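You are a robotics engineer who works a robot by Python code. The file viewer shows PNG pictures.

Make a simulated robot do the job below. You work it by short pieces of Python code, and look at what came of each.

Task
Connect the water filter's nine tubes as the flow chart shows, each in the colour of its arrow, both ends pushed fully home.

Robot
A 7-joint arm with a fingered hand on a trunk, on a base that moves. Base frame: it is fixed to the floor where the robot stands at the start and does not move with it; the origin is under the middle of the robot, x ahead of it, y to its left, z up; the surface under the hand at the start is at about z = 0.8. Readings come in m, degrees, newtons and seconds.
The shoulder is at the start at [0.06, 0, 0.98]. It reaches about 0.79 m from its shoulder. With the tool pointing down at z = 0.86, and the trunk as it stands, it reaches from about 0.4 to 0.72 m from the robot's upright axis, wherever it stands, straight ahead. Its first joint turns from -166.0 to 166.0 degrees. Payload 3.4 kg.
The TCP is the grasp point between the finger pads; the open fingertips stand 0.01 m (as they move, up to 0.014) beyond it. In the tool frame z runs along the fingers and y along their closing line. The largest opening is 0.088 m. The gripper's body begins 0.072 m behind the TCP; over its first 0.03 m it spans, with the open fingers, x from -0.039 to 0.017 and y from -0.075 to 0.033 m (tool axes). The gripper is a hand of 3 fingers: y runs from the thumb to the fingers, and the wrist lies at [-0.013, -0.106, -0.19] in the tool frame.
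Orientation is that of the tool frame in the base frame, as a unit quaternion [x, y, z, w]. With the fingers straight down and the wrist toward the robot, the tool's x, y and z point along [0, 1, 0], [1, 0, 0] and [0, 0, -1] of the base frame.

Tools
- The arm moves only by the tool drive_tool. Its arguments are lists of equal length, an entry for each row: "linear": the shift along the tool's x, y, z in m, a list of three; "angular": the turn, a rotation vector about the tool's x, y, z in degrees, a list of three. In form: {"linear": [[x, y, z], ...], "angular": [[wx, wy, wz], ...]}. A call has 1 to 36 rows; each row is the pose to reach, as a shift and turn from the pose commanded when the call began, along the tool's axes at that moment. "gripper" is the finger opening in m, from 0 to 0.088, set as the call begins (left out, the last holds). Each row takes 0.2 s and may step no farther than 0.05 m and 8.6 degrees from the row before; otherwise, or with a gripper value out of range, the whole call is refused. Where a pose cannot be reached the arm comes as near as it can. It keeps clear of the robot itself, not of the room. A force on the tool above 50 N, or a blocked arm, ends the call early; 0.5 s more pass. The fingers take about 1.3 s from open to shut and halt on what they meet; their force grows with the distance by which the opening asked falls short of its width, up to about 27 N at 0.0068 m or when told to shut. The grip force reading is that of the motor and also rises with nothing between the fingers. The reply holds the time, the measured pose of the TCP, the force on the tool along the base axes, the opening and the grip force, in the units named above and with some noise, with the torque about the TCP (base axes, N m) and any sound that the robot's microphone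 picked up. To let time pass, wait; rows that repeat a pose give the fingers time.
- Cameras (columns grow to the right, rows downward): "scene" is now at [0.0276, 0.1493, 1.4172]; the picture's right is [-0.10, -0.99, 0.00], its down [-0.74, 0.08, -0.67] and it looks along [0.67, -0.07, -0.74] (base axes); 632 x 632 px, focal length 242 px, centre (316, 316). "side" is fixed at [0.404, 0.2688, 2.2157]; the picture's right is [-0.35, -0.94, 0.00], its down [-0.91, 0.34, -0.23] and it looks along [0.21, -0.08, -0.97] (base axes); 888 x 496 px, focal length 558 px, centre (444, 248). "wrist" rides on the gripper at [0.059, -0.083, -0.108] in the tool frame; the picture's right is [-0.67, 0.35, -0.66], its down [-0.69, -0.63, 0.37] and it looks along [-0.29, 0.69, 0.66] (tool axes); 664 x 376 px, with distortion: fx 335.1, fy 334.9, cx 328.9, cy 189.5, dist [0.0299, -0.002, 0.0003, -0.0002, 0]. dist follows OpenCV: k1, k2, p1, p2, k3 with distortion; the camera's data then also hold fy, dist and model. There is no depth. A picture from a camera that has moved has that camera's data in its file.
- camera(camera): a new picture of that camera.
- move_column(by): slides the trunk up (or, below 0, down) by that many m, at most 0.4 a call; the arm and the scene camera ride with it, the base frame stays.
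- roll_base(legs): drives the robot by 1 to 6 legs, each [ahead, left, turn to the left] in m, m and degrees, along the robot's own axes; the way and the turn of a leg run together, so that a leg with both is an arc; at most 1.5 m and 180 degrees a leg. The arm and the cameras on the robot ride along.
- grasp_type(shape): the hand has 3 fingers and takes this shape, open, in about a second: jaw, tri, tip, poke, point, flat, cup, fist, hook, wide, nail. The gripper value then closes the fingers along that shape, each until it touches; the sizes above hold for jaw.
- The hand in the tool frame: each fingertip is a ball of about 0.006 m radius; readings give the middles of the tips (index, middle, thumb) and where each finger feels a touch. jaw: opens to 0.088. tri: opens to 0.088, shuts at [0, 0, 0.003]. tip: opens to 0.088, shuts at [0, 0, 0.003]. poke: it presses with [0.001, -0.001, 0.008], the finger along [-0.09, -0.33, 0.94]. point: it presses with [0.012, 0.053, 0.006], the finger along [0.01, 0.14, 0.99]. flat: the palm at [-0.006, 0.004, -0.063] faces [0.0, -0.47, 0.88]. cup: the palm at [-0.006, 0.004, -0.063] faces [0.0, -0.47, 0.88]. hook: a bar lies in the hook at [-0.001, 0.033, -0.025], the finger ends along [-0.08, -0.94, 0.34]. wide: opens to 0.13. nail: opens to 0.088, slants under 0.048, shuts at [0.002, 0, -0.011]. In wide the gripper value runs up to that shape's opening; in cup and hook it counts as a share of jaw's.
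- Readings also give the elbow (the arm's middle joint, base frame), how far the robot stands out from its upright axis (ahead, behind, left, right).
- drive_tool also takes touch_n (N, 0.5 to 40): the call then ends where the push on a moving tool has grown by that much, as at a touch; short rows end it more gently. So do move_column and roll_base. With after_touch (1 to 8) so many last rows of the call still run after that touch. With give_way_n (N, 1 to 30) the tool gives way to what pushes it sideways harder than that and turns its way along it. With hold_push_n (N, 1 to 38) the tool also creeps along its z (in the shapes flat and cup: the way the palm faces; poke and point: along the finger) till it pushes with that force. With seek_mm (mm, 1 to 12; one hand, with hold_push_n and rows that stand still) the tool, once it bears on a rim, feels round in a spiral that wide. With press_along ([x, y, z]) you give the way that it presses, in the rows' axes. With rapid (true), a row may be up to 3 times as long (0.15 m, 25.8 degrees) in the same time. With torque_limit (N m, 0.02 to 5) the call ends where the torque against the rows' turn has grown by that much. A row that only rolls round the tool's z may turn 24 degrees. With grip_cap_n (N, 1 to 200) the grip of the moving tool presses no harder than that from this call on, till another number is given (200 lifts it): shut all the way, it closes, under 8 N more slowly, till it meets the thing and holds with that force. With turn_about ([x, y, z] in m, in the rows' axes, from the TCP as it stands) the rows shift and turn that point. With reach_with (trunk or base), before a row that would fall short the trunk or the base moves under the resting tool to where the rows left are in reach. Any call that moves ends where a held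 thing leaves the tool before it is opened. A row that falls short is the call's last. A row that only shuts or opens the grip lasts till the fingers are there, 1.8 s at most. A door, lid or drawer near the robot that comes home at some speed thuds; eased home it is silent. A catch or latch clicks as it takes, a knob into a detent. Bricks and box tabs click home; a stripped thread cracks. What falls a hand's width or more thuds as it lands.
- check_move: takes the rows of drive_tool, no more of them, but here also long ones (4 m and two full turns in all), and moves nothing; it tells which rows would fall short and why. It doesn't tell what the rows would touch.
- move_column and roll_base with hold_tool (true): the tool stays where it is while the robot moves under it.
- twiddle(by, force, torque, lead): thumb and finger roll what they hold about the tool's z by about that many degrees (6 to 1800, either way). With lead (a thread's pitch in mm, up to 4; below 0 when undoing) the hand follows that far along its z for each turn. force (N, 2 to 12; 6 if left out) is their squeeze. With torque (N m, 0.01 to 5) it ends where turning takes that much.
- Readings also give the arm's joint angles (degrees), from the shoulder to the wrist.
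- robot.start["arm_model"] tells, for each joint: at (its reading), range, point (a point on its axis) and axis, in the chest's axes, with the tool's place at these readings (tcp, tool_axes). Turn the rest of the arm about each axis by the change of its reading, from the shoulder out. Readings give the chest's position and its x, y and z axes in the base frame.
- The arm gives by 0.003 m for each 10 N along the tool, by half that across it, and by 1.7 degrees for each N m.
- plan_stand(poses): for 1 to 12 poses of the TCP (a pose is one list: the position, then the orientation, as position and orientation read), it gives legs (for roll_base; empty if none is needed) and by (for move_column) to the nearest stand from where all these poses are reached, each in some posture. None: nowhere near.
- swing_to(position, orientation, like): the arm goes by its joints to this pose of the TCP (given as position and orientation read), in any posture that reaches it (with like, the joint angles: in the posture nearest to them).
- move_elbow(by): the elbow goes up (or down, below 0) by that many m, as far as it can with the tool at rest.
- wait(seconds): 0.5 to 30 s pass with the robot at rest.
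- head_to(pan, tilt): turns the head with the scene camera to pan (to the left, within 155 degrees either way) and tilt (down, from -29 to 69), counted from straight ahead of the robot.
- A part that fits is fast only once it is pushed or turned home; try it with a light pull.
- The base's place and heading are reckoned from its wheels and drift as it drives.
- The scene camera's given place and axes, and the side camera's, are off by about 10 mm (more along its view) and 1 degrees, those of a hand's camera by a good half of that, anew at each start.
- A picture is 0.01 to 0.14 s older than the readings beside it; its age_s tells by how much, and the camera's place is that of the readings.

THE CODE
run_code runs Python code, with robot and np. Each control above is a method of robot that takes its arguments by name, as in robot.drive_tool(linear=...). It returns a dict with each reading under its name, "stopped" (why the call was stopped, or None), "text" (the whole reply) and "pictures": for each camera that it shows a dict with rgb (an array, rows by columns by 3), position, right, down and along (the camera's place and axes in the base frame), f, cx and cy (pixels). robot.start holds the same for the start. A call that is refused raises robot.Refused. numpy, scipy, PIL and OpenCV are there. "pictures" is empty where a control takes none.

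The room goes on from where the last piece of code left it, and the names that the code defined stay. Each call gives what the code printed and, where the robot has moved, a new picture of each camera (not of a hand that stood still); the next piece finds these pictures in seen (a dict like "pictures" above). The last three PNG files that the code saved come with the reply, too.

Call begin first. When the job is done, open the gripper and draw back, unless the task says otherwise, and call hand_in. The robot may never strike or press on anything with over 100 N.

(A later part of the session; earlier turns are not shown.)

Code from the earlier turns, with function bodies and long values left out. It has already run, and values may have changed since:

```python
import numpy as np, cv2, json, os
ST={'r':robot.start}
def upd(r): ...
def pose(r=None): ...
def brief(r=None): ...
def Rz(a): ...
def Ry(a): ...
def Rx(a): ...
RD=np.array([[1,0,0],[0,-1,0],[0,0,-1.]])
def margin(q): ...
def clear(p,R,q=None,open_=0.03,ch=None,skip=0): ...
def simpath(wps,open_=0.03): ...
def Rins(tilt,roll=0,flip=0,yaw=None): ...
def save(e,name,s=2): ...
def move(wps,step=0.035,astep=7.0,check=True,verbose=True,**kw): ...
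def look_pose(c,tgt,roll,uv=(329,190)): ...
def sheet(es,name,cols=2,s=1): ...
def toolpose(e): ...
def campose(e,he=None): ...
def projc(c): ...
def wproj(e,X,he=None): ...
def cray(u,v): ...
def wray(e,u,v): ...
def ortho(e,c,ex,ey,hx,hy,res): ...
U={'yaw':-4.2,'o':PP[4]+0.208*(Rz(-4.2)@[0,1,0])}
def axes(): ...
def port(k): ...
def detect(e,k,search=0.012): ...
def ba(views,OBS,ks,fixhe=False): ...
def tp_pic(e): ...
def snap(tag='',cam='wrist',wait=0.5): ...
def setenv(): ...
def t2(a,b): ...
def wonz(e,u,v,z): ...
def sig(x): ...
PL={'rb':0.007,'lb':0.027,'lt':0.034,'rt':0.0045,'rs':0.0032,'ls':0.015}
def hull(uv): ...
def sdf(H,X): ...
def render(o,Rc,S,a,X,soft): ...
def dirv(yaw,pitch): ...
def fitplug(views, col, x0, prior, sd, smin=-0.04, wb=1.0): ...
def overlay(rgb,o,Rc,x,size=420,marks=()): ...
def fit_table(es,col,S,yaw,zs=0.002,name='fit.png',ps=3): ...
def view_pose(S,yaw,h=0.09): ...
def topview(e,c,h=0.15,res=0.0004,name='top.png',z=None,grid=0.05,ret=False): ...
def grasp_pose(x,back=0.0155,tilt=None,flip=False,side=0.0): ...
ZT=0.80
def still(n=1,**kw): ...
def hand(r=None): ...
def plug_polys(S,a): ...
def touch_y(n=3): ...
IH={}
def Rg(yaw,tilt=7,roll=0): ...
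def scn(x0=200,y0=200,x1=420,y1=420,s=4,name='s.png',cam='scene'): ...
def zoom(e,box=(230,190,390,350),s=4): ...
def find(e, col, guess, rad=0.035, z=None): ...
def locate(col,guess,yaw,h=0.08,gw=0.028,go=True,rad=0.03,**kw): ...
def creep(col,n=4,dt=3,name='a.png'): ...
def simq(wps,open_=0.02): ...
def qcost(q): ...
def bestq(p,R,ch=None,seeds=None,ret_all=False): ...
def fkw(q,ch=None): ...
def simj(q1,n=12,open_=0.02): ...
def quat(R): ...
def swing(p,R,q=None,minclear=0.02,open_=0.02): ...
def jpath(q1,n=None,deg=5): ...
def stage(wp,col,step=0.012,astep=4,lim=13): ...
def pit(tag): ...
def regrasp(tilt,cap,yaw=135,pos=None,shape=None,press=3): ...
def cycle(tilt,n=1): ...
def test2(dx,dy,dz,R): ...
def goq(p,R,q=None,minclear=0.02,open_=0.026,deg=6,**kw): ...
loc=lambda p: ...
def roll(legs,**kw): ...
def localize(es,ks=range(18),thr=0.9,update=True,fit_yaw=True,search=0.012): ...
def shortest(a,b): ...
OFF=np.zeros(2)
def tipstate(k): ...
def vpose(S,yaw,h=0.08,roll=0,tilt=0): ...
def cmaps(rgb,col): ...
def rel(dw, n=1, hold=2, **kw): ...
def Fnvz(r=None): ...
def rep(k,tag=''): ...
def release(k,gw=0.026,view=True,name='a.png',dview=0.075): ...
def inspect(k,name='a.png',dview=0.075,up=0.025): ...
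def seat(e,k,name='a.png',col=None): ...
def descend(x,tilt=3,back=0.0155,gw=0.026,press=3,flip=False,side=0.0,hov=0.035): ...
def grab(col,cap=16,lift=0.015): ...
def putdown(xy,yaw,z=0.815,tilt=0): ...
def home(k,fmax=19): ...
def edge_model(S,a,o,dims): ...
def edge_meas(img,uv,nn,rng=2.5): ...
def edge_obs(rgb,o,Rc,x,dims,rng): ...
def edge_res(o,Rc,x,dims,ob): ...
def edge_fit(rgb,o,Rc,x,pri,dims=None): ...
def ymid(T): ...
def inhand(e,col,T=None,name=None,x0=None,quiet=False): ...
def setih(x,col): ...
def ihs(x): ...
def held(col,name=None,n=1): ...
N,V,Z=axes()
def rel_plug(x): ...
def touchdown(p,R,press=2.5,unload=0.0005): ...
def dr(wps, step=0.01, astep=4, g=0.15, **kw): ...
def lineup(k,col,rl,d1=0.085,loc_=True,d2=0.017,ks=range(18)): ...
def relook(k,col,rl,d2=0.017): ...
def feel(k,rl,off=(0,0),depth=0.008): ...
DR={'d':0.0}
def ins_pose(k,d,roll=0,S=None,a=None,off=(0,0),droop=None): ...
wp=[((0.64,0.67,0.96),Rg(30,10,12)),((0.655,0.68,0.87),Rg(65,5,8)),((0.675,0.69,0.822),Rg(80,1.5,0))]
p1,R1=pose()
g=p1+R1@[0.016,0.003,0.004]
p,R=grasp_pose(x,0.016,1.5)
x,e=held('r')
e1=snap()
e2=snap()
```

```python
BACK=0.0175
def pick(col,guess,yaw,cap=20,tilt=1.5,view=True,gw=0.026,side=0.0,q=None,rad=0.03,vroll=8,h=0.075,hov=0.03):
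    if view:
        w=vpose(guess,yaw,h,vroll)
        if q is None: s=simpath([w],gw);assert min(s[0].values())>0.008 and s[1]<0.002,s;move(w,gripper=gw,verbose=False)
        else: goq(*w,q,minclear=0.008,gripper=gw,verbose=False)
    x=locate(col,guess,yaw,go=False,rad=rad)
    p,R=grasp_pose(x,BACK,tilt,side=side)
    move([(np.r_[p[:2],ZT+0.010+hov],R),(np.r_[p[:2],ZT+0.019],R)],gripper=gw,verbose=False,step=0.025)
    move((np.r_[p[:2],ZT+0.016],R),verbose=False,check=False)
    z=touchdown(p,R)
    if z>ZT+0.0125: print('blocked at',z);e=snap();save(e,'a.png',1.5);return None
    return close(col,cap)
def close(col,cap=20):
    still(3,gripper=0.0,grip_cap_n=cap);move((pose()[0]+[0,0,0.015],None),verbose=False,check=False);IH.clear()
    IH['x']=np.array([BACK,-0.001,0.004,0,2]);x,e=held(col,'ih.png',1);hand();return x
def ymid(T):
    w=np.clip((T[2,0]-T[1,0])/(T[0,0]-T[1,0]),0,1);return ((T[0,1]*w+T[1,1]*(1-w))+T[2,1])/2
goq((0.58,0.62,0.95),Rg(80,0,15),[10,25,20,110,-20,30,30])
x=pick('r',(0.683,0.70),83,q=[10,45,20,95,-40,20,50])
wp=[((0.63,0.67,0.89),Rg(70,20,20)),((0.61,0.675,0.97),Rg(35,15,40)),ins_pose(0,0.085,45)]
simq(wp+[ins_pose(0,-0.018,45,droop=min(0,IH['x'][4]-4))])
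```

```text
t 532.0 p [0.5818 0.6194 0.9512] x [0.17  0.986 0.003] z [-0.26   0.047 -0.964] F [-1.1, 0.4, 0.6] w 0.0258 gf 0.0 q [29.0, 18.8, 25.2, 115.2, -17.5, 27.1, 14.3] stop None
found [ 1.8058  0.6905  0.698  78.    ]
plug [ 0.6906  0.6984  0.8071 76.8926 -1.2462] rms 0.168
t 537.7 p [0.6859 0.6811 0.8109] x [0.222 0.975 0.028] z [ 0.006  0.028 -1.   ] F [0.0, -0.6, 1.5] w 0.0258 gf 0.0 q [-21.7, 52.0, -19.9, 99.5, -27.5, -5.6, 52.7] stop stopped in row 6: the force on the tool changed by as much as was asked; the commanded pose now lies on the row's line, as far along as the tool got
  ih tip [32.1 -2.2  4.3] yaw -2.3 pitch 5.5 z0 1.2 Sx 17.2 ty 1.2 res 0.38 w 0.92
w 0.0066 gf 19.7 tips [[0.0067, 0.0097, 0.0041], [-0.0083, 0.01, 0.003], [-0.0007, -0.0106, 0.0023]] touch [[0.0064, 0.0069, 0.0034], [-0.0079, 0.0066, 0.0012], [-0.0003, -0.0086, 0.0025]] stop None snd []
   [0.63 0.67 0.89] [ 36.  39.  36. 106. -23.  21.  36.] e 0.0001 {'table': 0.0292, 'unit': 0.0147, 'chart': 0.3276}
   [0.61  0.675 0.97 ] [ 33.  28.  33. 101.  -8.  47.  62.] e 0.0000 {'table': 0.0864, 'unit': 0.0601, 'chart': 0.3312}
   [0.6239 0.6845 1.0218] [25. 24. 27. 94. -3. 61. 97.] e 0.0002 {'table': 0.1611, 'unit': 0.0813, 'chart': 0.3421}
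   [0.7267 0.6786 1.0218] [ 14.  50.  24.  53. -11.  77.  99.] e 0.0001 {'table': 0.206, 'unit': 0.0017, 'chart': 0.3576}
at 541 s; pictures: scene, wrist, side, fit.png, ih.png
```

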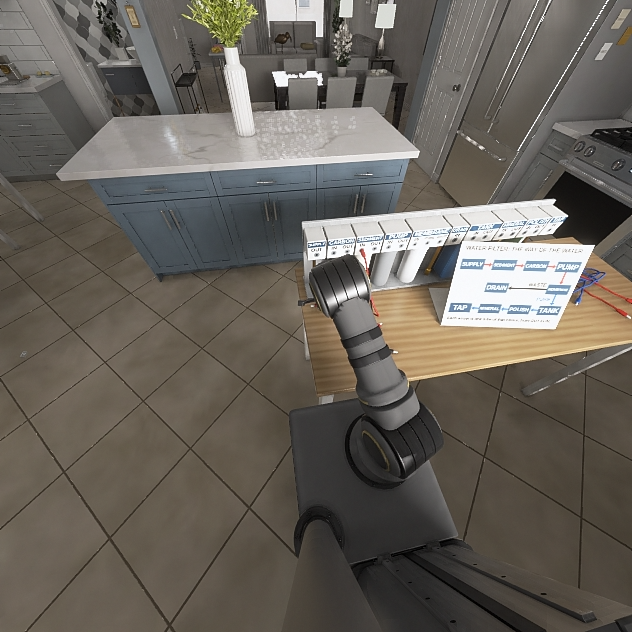

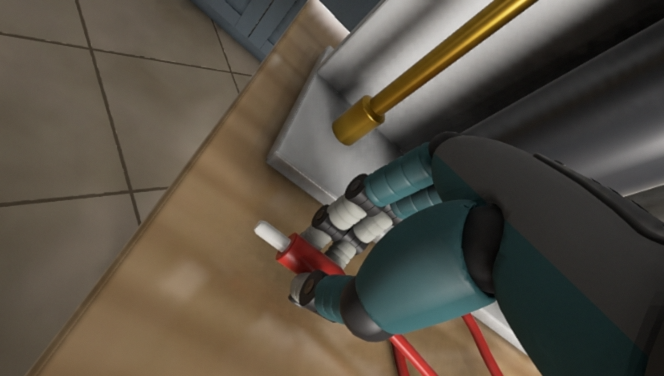

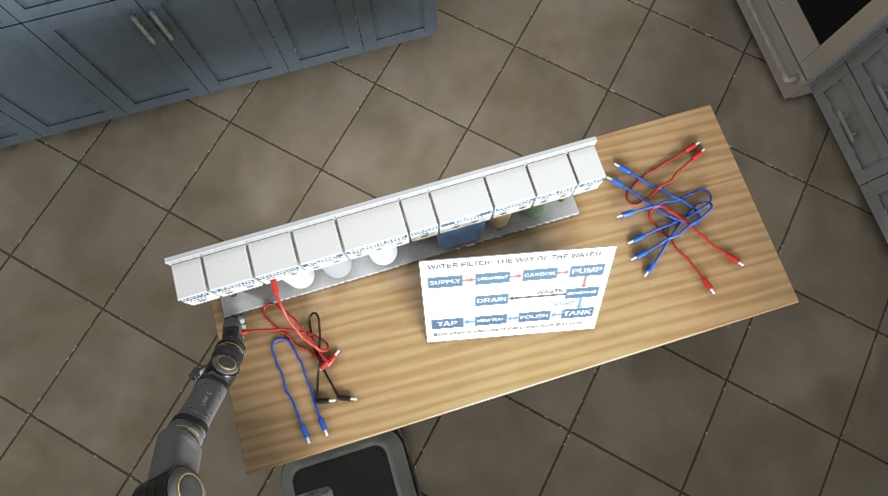

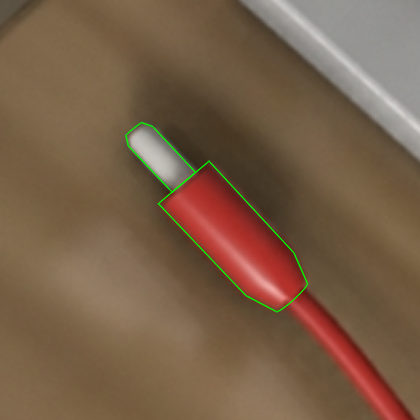

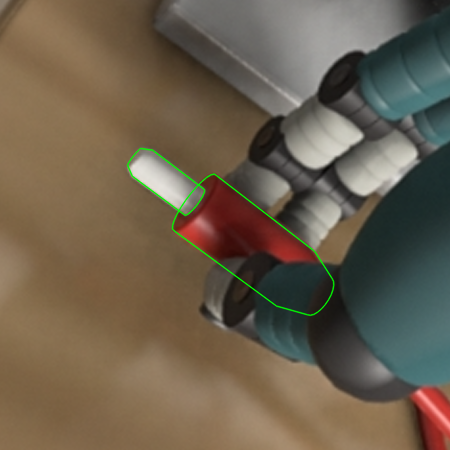

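```python
DR={'min':3.0,'max':90}
def ins_pose(k,d,roll=0,S=None,a=None,off=(0,0),droop=None):
    S=IH['S'] if S is None else S;a=IH['a'] if a is None else a
    pit_=np.degrees(np.arcsin(a[2]))
    if droop is None: droop=pit_-np.clip(pit_,DR['min'],DR['max'])
    N,V,Z=axes();R=Rz(U['yaw'])@Rx(roll)@Ry(droop)@RD@shortest(a,np.array([1.,0,0]))
    tip=port(k)-N*d+V*(off[0]+OFF[0])+Z*(off[1]+OFF[1])
    return tip-R@(S+a*PL['ls']),R
RL=45
move(wp[:2],step=0.025,astep=7,verbose=False);x,e=held('r')
x=lineup(0,'r',RL);hand()
```

```text
ih tip [31.7 -3.6  5.2] yaw -5.6 pitch 10.4 z0 -0.6 Sx 17.0 ty -3.7 res 0.11 w 0.86
finger off [None, None, [0.0018, -0.0094, -0.0334]]
  ih tip [ 32.5 -11.   -5.3] yaw -16.7 pitch -7.4 z0 -1.1 Sx 18.2 ty 0.0 res 0.12 w 0.28
ports seen [0]
shift mm/deg [ 0.19 -0.95 -0.    0.  ] sd [0.37 0.17 0.7  0.5 ] rms px 0.00
finger off [[0.0037, 0.0076, -0.031], None, [0.0062, -0.0129, -0.0411]]
  ih tip [31.9 -9.6 -2.5] yaw -14.6 pitch 0.9 z0 -3.0 Sx 17.4 ty 0.0 res 0.37 w 0.35
  ih tip [31.  -7.5  0.1] yaw -11.5 pitch 2.8 z0 -1.4 Sx 16.4 ty 0.0 res 0.37 w 0.37
  ih tip [31.2 -7.9  0.3] yaw -12.3 pitch 7.6 z0 -3.9 Sx 16.7 ty 0.0 res 0.37 w 0.36
  clear at home {'table': 0.2071, 'unit': 0.0019, 'chart': 0.3626} every row is in reach
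w 0.0002 gf 9.1 tips [[0.0073, -0.0002, 0.0034], [-0.0078, 0.0031, 0.0034], [-0.0001, 0.0011, 0.0002]] touch [[0.0037, 0.0076, -0.031], None, [0.0062, -0.0129, -0.0411]] stop None snd []
at 558 s; pictures: scene, wrist, side, ih.png
```

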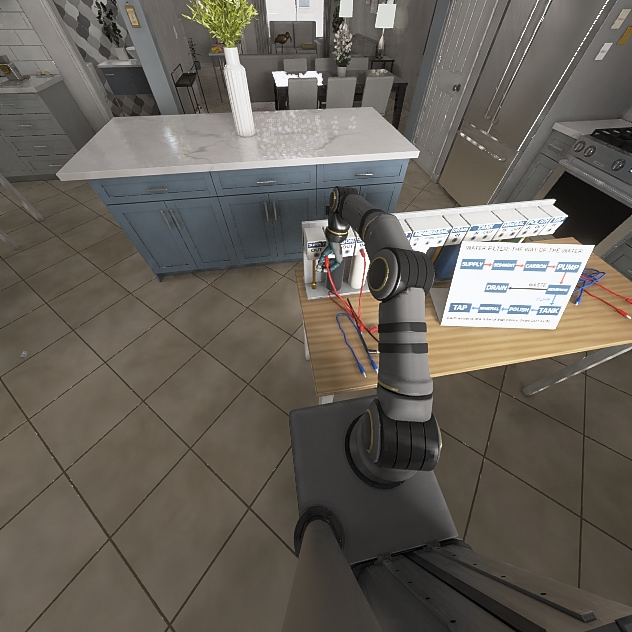

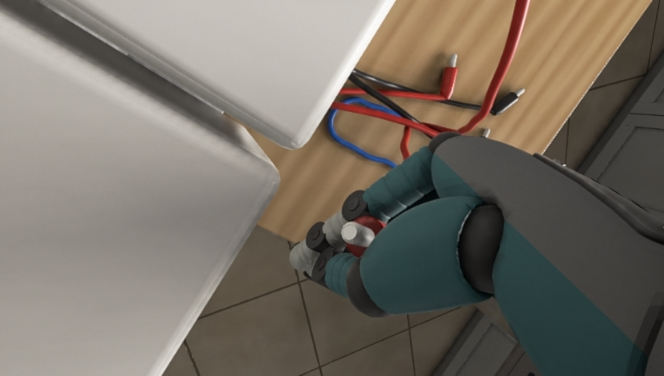

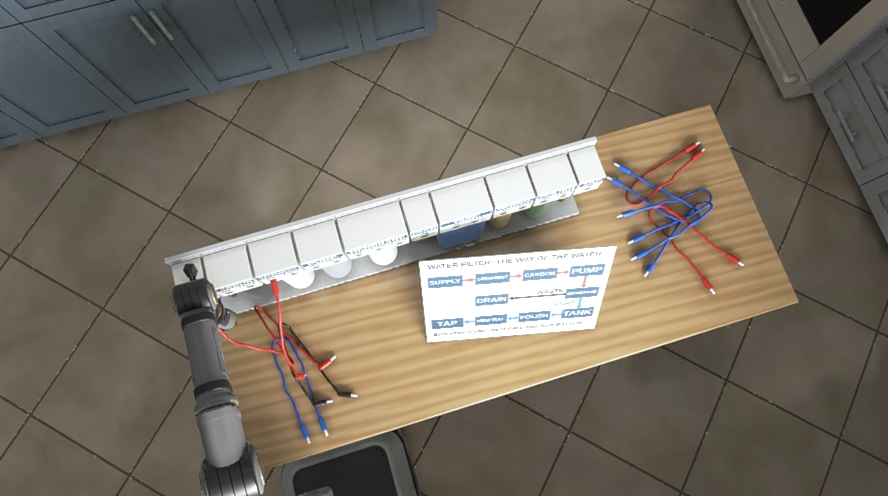

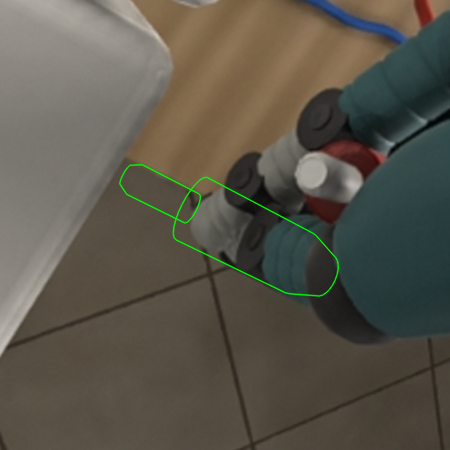

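```python
wp=[((0.63,0.675,0.99),Rg(25,15,35)),((0.64,0.675,0.89),Rg(65,10,15)),((0.672,0.685,0.83),Rg(80,0,0)),((0.672,0.685,0.816),Rg(80,0,0))]
simq(wp);move(wp,step=0.03,astep=8);hand()
still(4,gripper=0.04);hand();e0=snap()
move([(pose()[0]+[0,0,0.04],None),((0.62,0.67,0.89),Rg(78,0,10))],verbose=False)
upd(robot.grasp_type(shape='nail'));still(4,gripper=0.024);hand()
e=snap();topview(e,(0.68,0.68),0.09,0.0004)
```

```text
[0.63  0.675 0.99 ] [ 26.  25.  28. 100. -11.  47.  77.] e 0.0000 {'table': 0.1745, 'unit': 0.0403, 'chart': 0.3497}
   [0.64  0.675 0.89 ] [ 19.  35.  23. 106. -38.  21.  58.] e 0.0000 {'table': 0.0795, 'unit': 0.0491, 'chart': 0.3502}
   [0.672 0.685 0.83 ] [-32.  49. -30. 105. -54. -10.  81.] e 0.0001 {'table': 0.025, 'unit': 0.024, 'chart': 0.376}
   [0.672 0.685 0.816] [-33.  53. -32. 104. -51. -12.  80.] e 0.0000 {'table': 0.011, 'unit': 0.024, 'chart': 0.3883}
t 563.6 p [0.6366 0.6744 0.9901] x [0.949 0.249 0.193] z [-0.002  0.618 -0.786] F [-0.3, 0.2, 0.3] w 0.0002 gf 20.3 q [23.5, 26.7, 26.1, 96.6, -10.9, 48.9, 77.8] stop stopped in row 8: the held thing left the tool; the commanded pose is now the measured one
w 0.0002 gf 20.3 tips [[0.0055, -0.0018, 0.0021], [-0.0093, 0.0, 0.0016], [-0.0012, 0.0055, -0.0012]] touch None stop stopped in row 8: the held thing left the tool; the commanded pose is now the measured one snd []
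w 0.039 gf 0.1 tips [[0.0067, 0.0257, 0.0038], [-0.0076, 0.0259, 0.0035], [-0.0006, -0.0257, 0.0019]] touch None stop None snd [('heard', 'thud')]
w 0.0242 gf 0.0 tips [[0.0025, 0.0182, -0.0104], [-0.0075, -0.0027, -0.0402], [0.001, -0.0181, -0.0122]] touch None stop None snd []
at 573 s; pictures: scene, wrist, side, top.png
```

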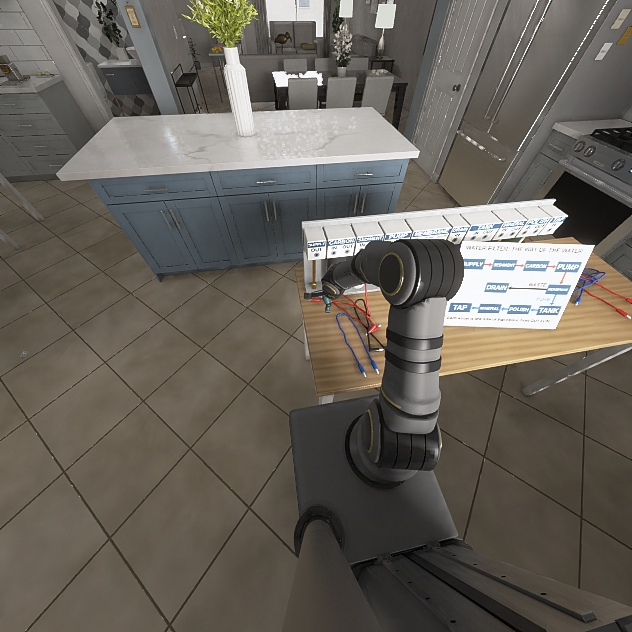

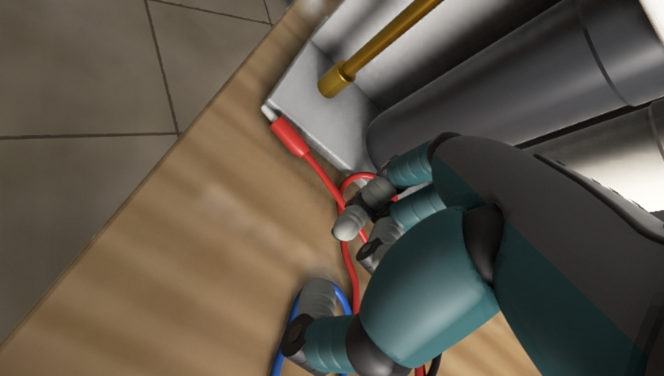

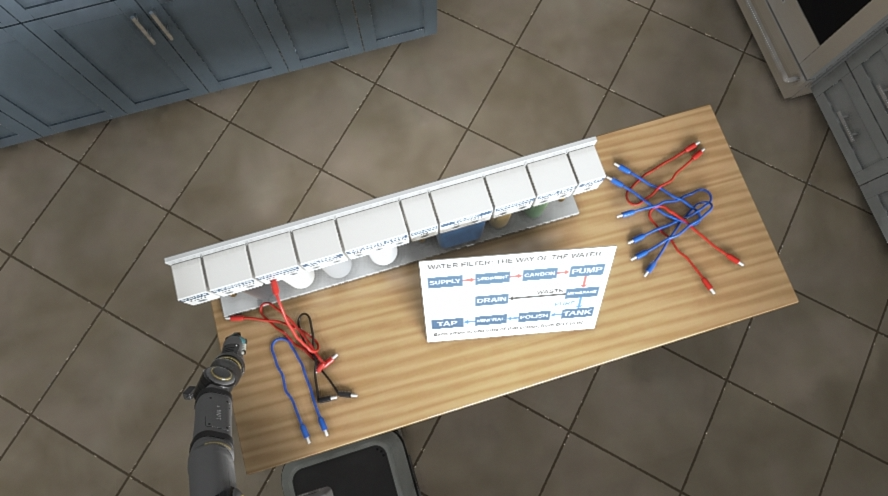

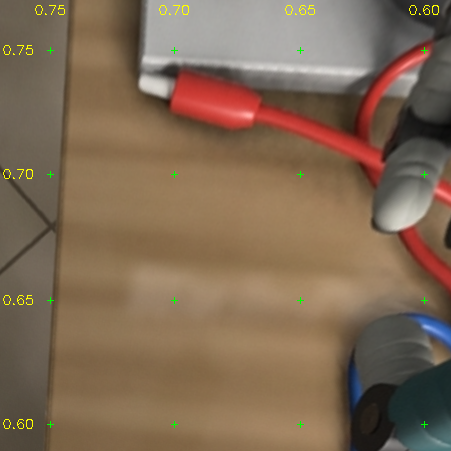

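```python
MISHAP=['red end fell 3 times onto the table']
x=locate('r',(0.734,0.70),80,go=False)
upd(robot.grasp_type(shape='jaw'));still(4,gripper=0.026)
def dragout(x,dist=0.055,yaw=None):
    N,V,Z=axes();R=Rg(U['yaw']+85 if yaw is None else yaw,1.5)
    c=x[:3]-dirv(x[3],0)*0.013;u=(c-U['o'])@N;p=c+N*(-0.0255-u)   # TCP 25 mm before the face
    goq(np.r_[p[:2]-[0.015,0],0.85],R,minclear=-0.03,verbose=False,q=ST['r']['joint angles'])
    r=move((np.r_[p[:2],0.826],R),touch_n=3,verbose=False)
    r=move((np.r_[p[:2],0.8225],R),step=0.002,touch_n=2.5,verbose=False);p1=np.r_[p[:2],0.8225]
    r=move([(p1-N*0.003-Z*0.001,R),(p1-N*0.008-Z*0.004,R),(p1-N*0.019-Z*0.009,R),(p1-N*0.03-Z*0.0105,R)],step=0.002,touch_n=5,check=False)
    if not r['stopped']: r=move((p1-N*dist-Z*0.0105,R),step=0.005,touch_n=5,check=False)
    return r
r=dragout(x,0.05)
if not r['stopped']:
    rel(N*0.004,2,1);move((pose()[0]+[0,0,0.04],None),verbose=False)
    move(vpose((0.685,0.70),80,0.075,8),verbose=False)
e=snap();topview(e,(0.68,0.68),0.09,0.0004)
```

```text
found [ 1.7056  0.7325  0.701  72.    ]
plug [ 0.7311  0.7012  0.8091 71.5836 -2.0836] rms 0.208
t 582.4 p [0.7081 0.6908 0.8186] x [0.142 0.989 0.026] z [ 0.005  0.025 -1.   ] F [0.0, 0.1, -0.1] w 0.0277 gf 0.0 q [-15.4, 52.3, -13.0, 93.4, -58.0, -2.3, 74.9] stop stopped in row 7: the force on the tool changed by as much as was asked; the commanded pose now lies on the row's line, as far along as the tool got
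at 583 s; pictures: scene, wrist, side, fit.png, top.png
```

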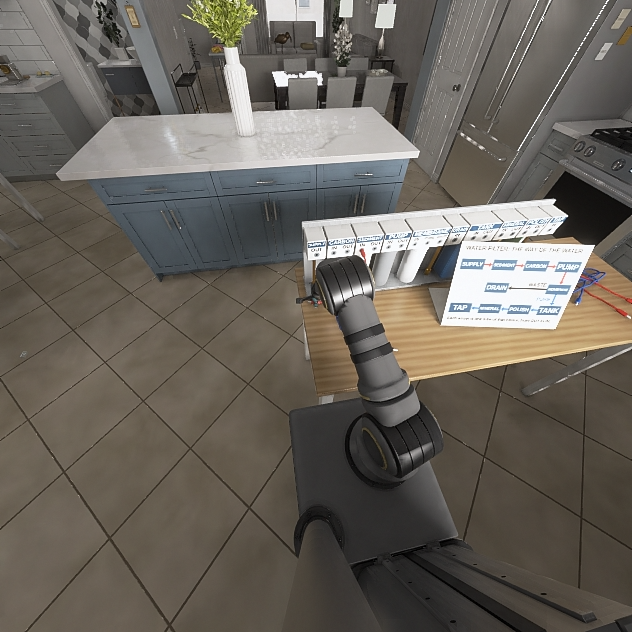

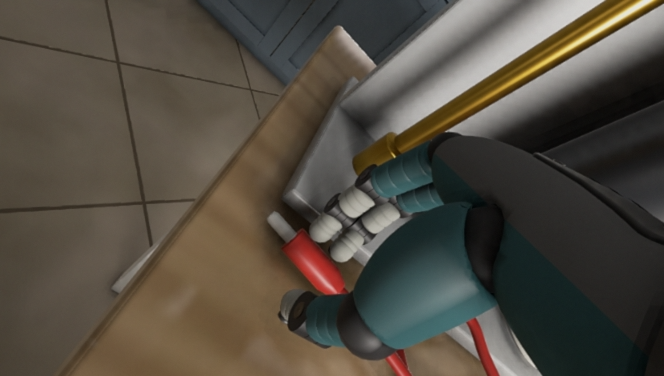

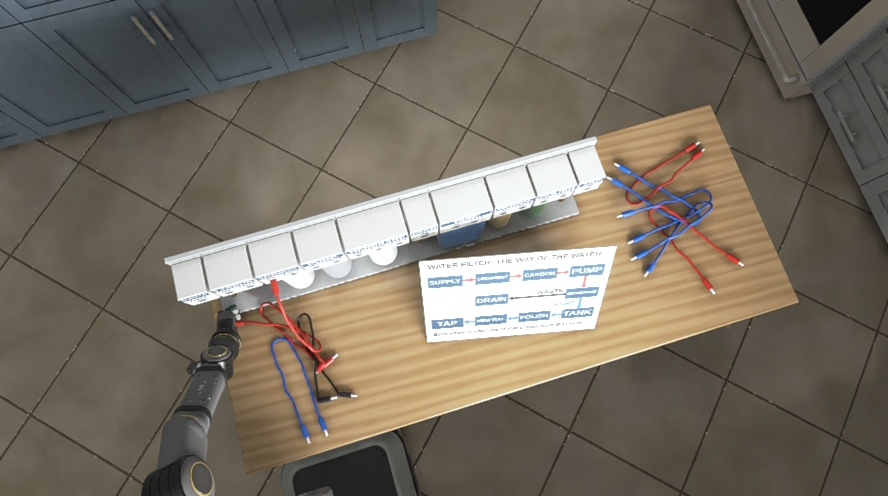

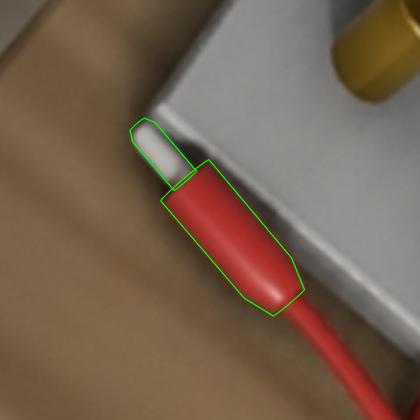

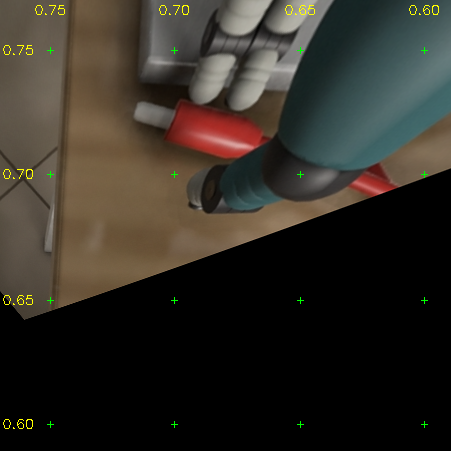

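```python
p1,R=pose()
for i in range(2):
    p2=pose()[0];r=move([(p2-N*0.004,R),(p1-N*0.016-Z*0.004,R),(p1-N*0.026-Z*0.0065,R),(p1-N*0.04-Z*0.0065,R)][(0 if i==0 else 1):],step=0.002,touch_n=6,check=False)
    if not r['stopped']: break
rel(N*0.004,2,1);move((pose()[0]+[0,0,0.04],None),verbose=False)
move(vpose((0.68,0.70),80,0.075,8),verbose=False)
upd(robot.grasp_type(shape='nail'));still(4,gripper=0.025);hand()
e=snap();topview(e,(0.68,0.68),0.09,0.0004)
```

```text
t 588.0 p [0.6718 0.6934 0.8122] x [0.144 0.989 0.026] z [ 0.005  0.025 -1.   ] F [-0.6, -0.8, 1.1] w 0.0262 gf 0.1 q [-29.7, 52.2, -27.9, 103.8, -45.9, -12.2, 72.4] stop None
w 0.025 gf 0.2 tips [[0.002, 0.0184, -0.0108], [-0.0078, -0.003, -0.0392], [0.0016, -0.0196, -0.0113]] touch None stop None snd []
at 595 s; pictures: scene, wrist, side, top.png
```

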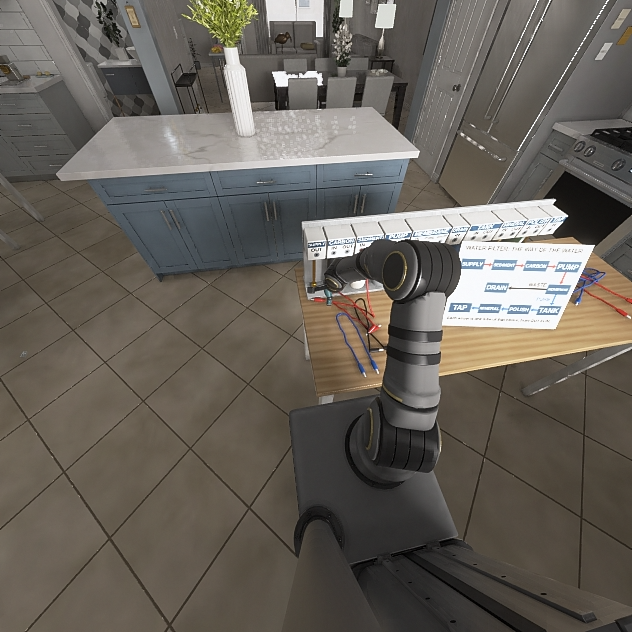

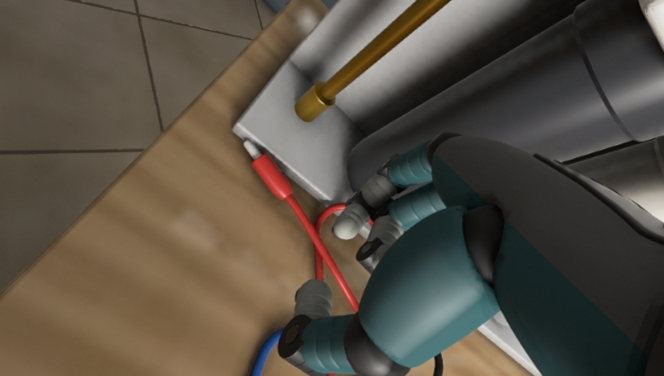

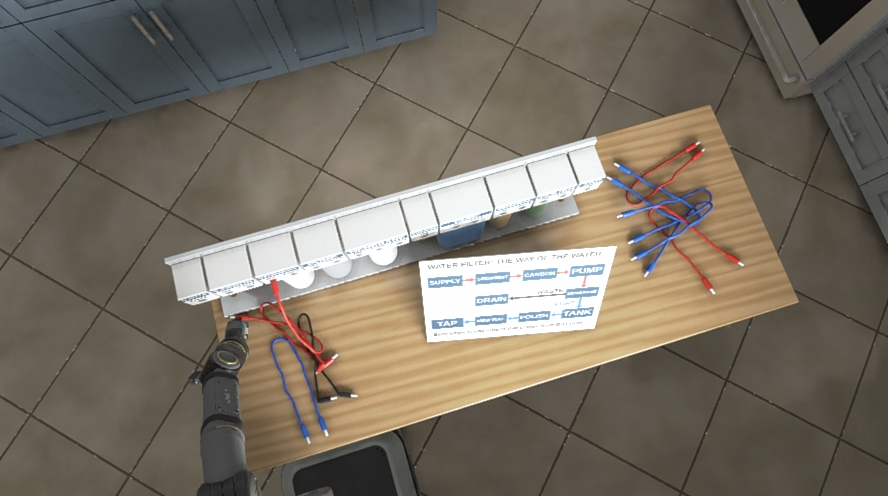

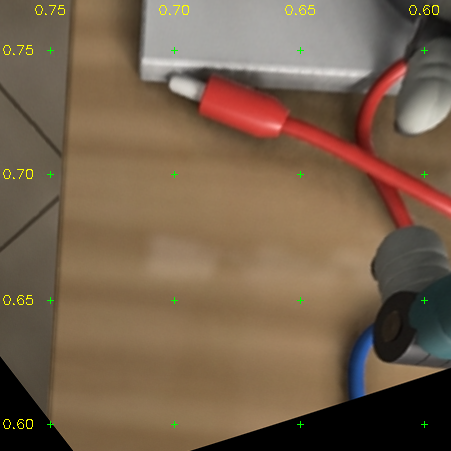

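```python
import types
import inspect as _insp
e=snap();save(e,'a.png',1.5);hand()
es=scn(130,150,500,450,3)
topview(es,(0.56,0.58),0.24,0.0006)
brief()
```

```text
w 0.025 gf 0.1 tips [[0.002, 0.0184, -0.0108], [-0.0078, -0.003, -0.0392], [0.0016, -0.0196, -0.0113]] touch None stop None snd []
t 595.5 p [0.6531 0.6586 0.886 ] x [0.177 0.984 0.006] z [-0.14   0.031 -0.99 ] F [-0.9, -0.1, 0.1] w 0.025 gf 0.1 q [17.6, 36.7, 21.9, 104.6, -53.0, 18.1, 51.8] stop None
at 595 s; pictures: scene, wrist, side, a.png, s.png, top.png
```

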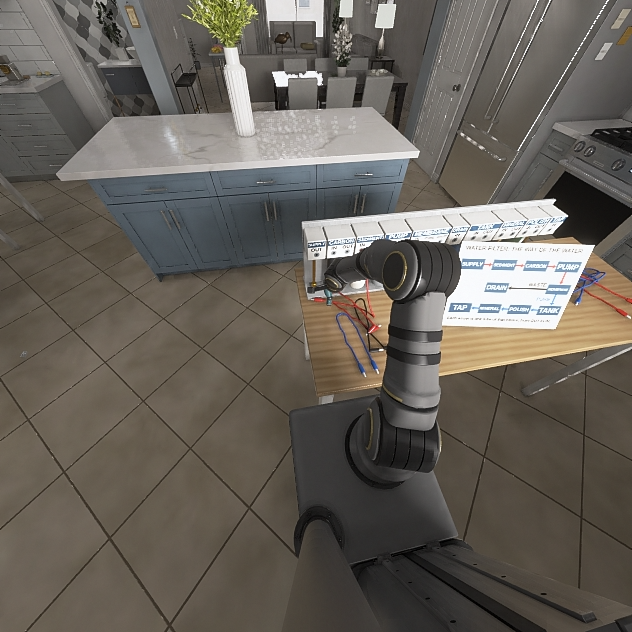

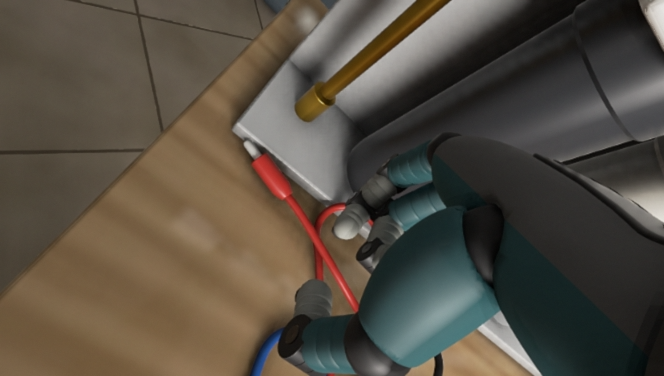

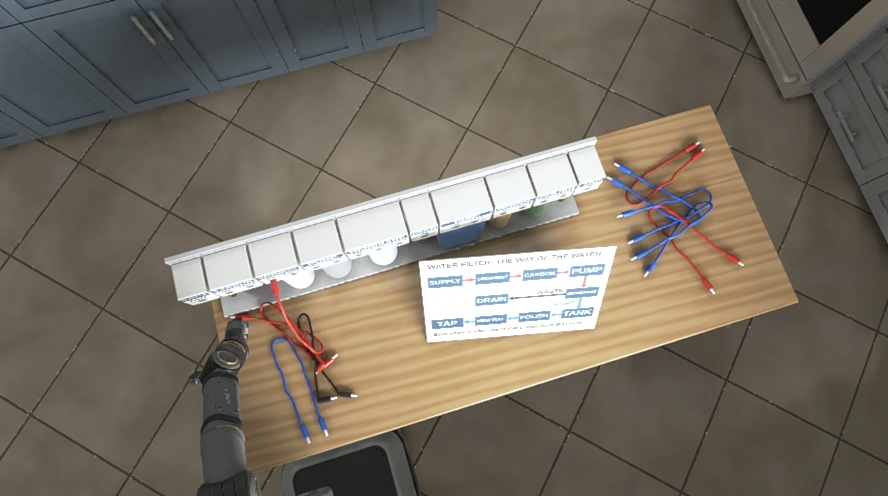

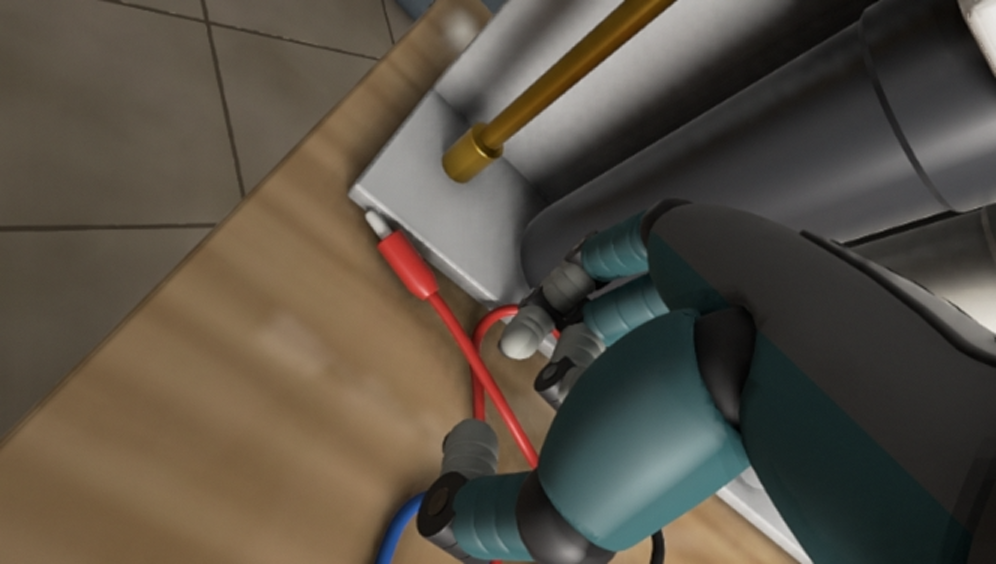

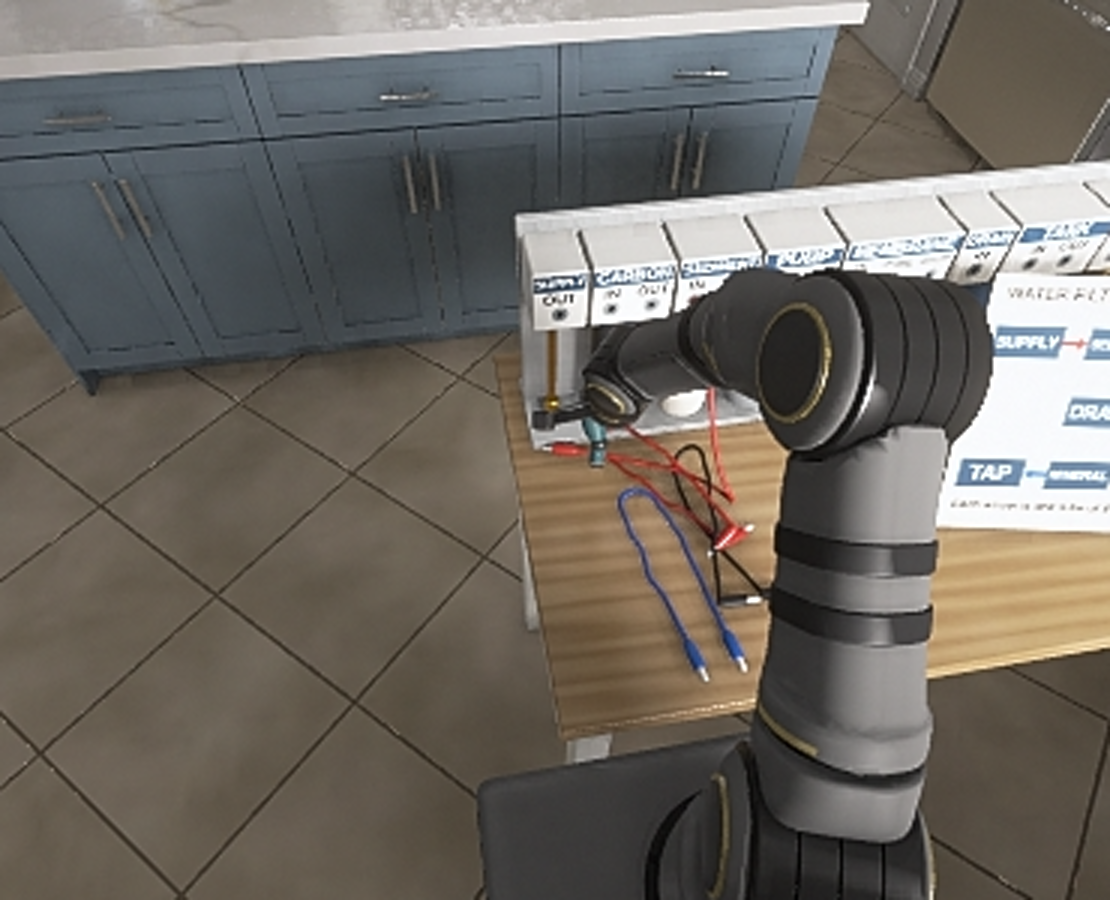

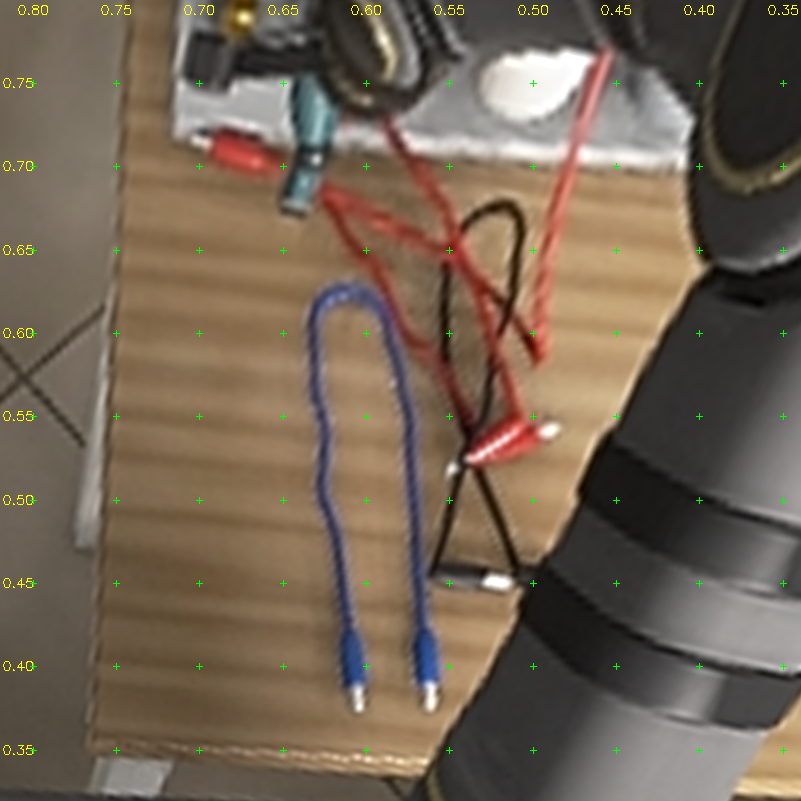

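```python
w=[((0.60,0.66,0.93),None),((0.52,0.66,1.0),Rg(100,0,0))]
print(simpath(w));move(w)
roll([[0,-0.30,0]])
es=scn(130,150,500,450,3)
for yaw,h in((180,0.08),):
    w=vpose((0.39,0.57),yaw,h,8);print(bestq(*w,ret_all=True)[:3])
print(ST['r']['joint angles'])
```

```text
({'table': 0.0926, 'unit': 0.0534, 'chart': 0.3724}, 0.0002, array([126.,  17., 122., 140., -12.,  14.,  -9.]), 6.9)
t 597.5 p [0.5197 0.6571 0.9976] x [-0.176  0.984 -0.003] z [ 0.003 -0.003 -1.   ] F [0.1, 0.2, 0.0] w 0.025 gf 0.0 q [123.2, 17.4, 119.5, 139.9, -12.8, 13.6, -9.0] stop None
roll stop: None None
chest [0.0923 0.3691 1.1062] hdg -2.92
[(2.135949998355734, array([  -0.4751,   21.584 ,   23.3586,  128.3822,   42.7374,   28.6009, -108.6841])), (2.145421216772908, array([   1.735 ,   21.9515,   25.696 ,  128.3899,   41.1316,   28.0772, -107.4615])), (2.3507818747152722, array([ -27.2006,   19.9969,   -4.703 ,  128.3841,   56.9953,   34.9507, -118.8255]))]
[123.0, 17.4, 119.3, 139.8, -12.8, 13.7, -9.0]
at 601 s; pictures: scene, wrist, side, s.png
```

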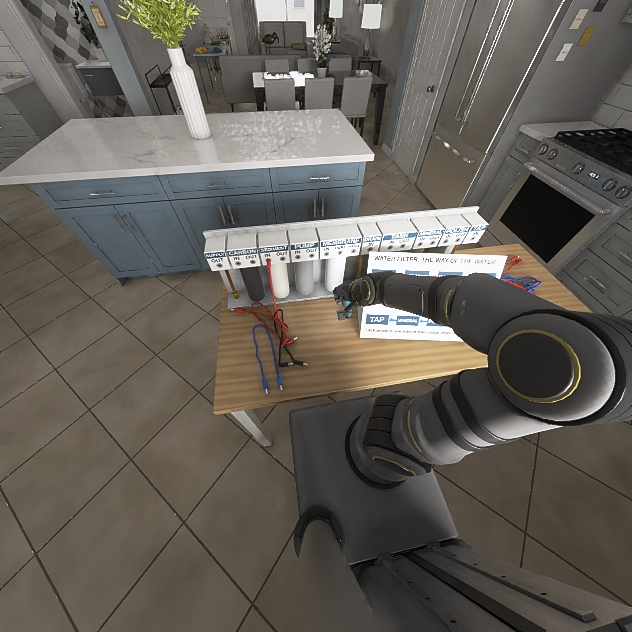

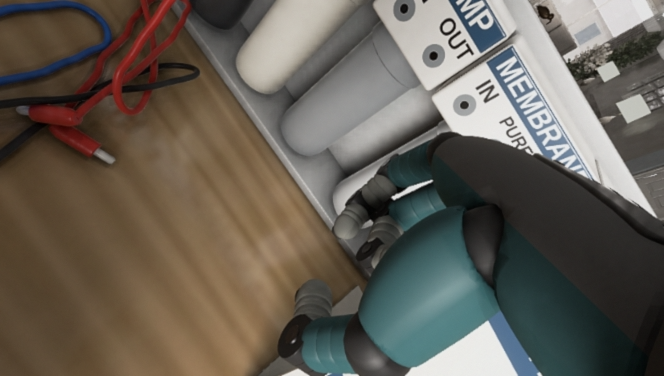

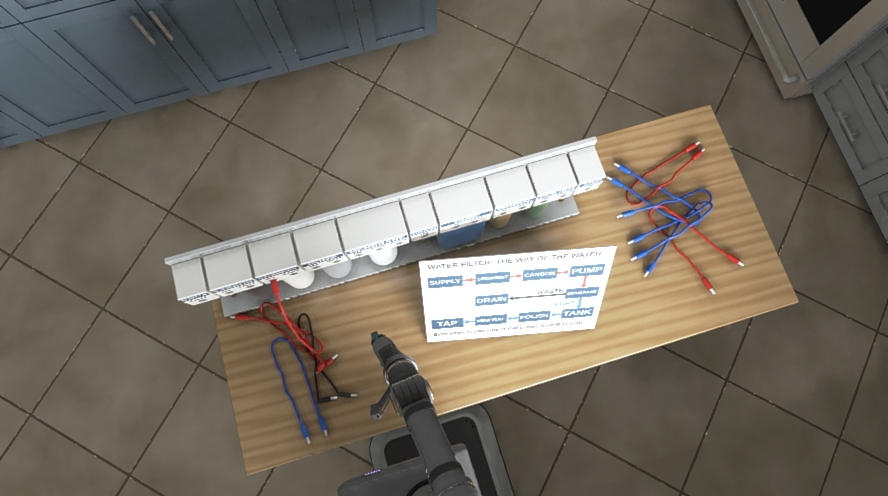

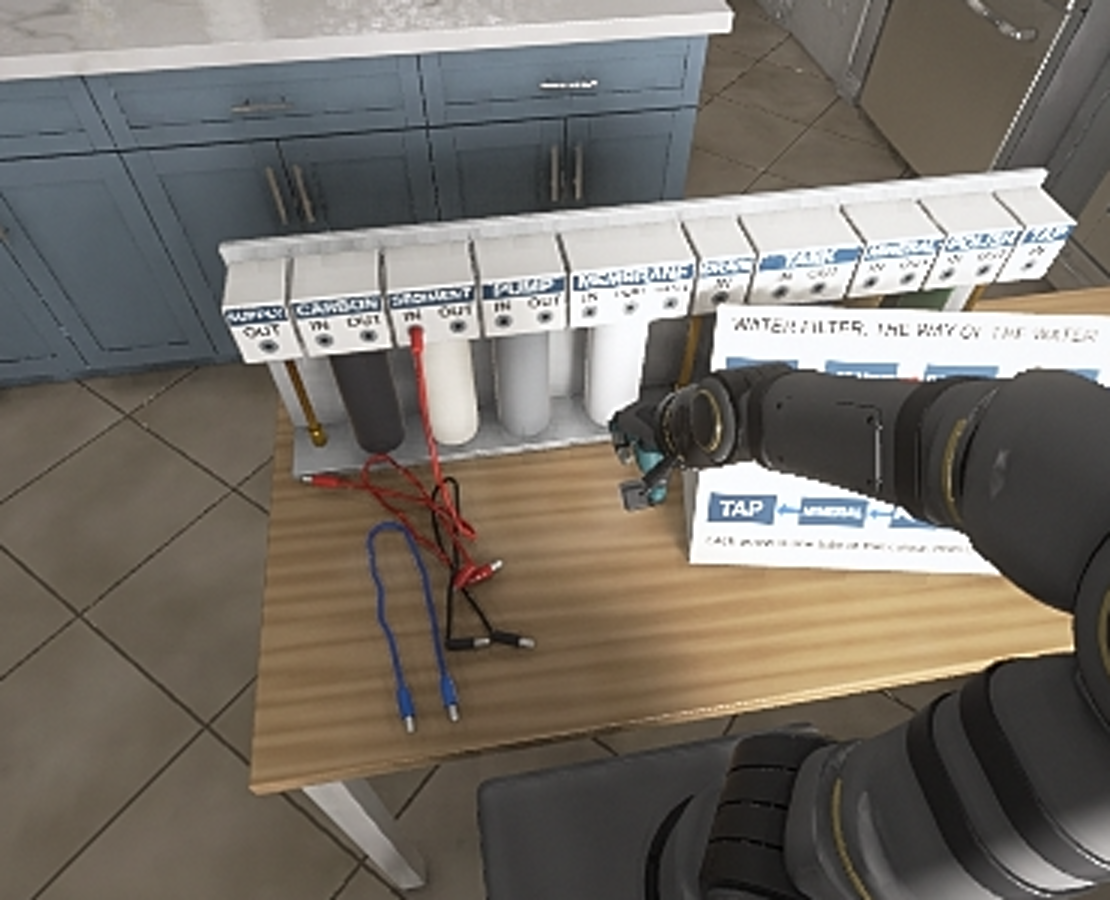

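```python
e=snap();localize([e],ks=range(4,10),thr=0.8)
w=vpose((0.395,0.565),180,0.11,8);q=bestq(*w);print(q)
print(simj(q,20,0.025)[0])
swing(*w,q)
e=snap();topview(e,(0.42,0.57),0.1,0.0003);save(e,'a.png',1.5)
```

```text
ports seen [6, 7]
shift mm/deg [-1.86  6.51 -0.06 -0.01] sd [1.7  0.25 0.47 0.47] rms px 0.00
[   5.2948   16.0062   26.8909  128.1351   38.0581   34.494  -103.979 ]
{'table': 0.1143, 'unit': 0.1698, 'chart': 0.1193}
t 604.6 p [0.4391 0.5374 0.9219] x [-1.     0.004  0.002] z [-0.002 -0.142 -0.99 ] F [1.0, -0.1, 0.6] w 0.025 gf 0.0 q [7.5, 16.4, 29.2, 128.0, 36.5, 34.2, -102.5] stop None
at 605 s; pictures: scene, wrist, side, top.png, a.png
```

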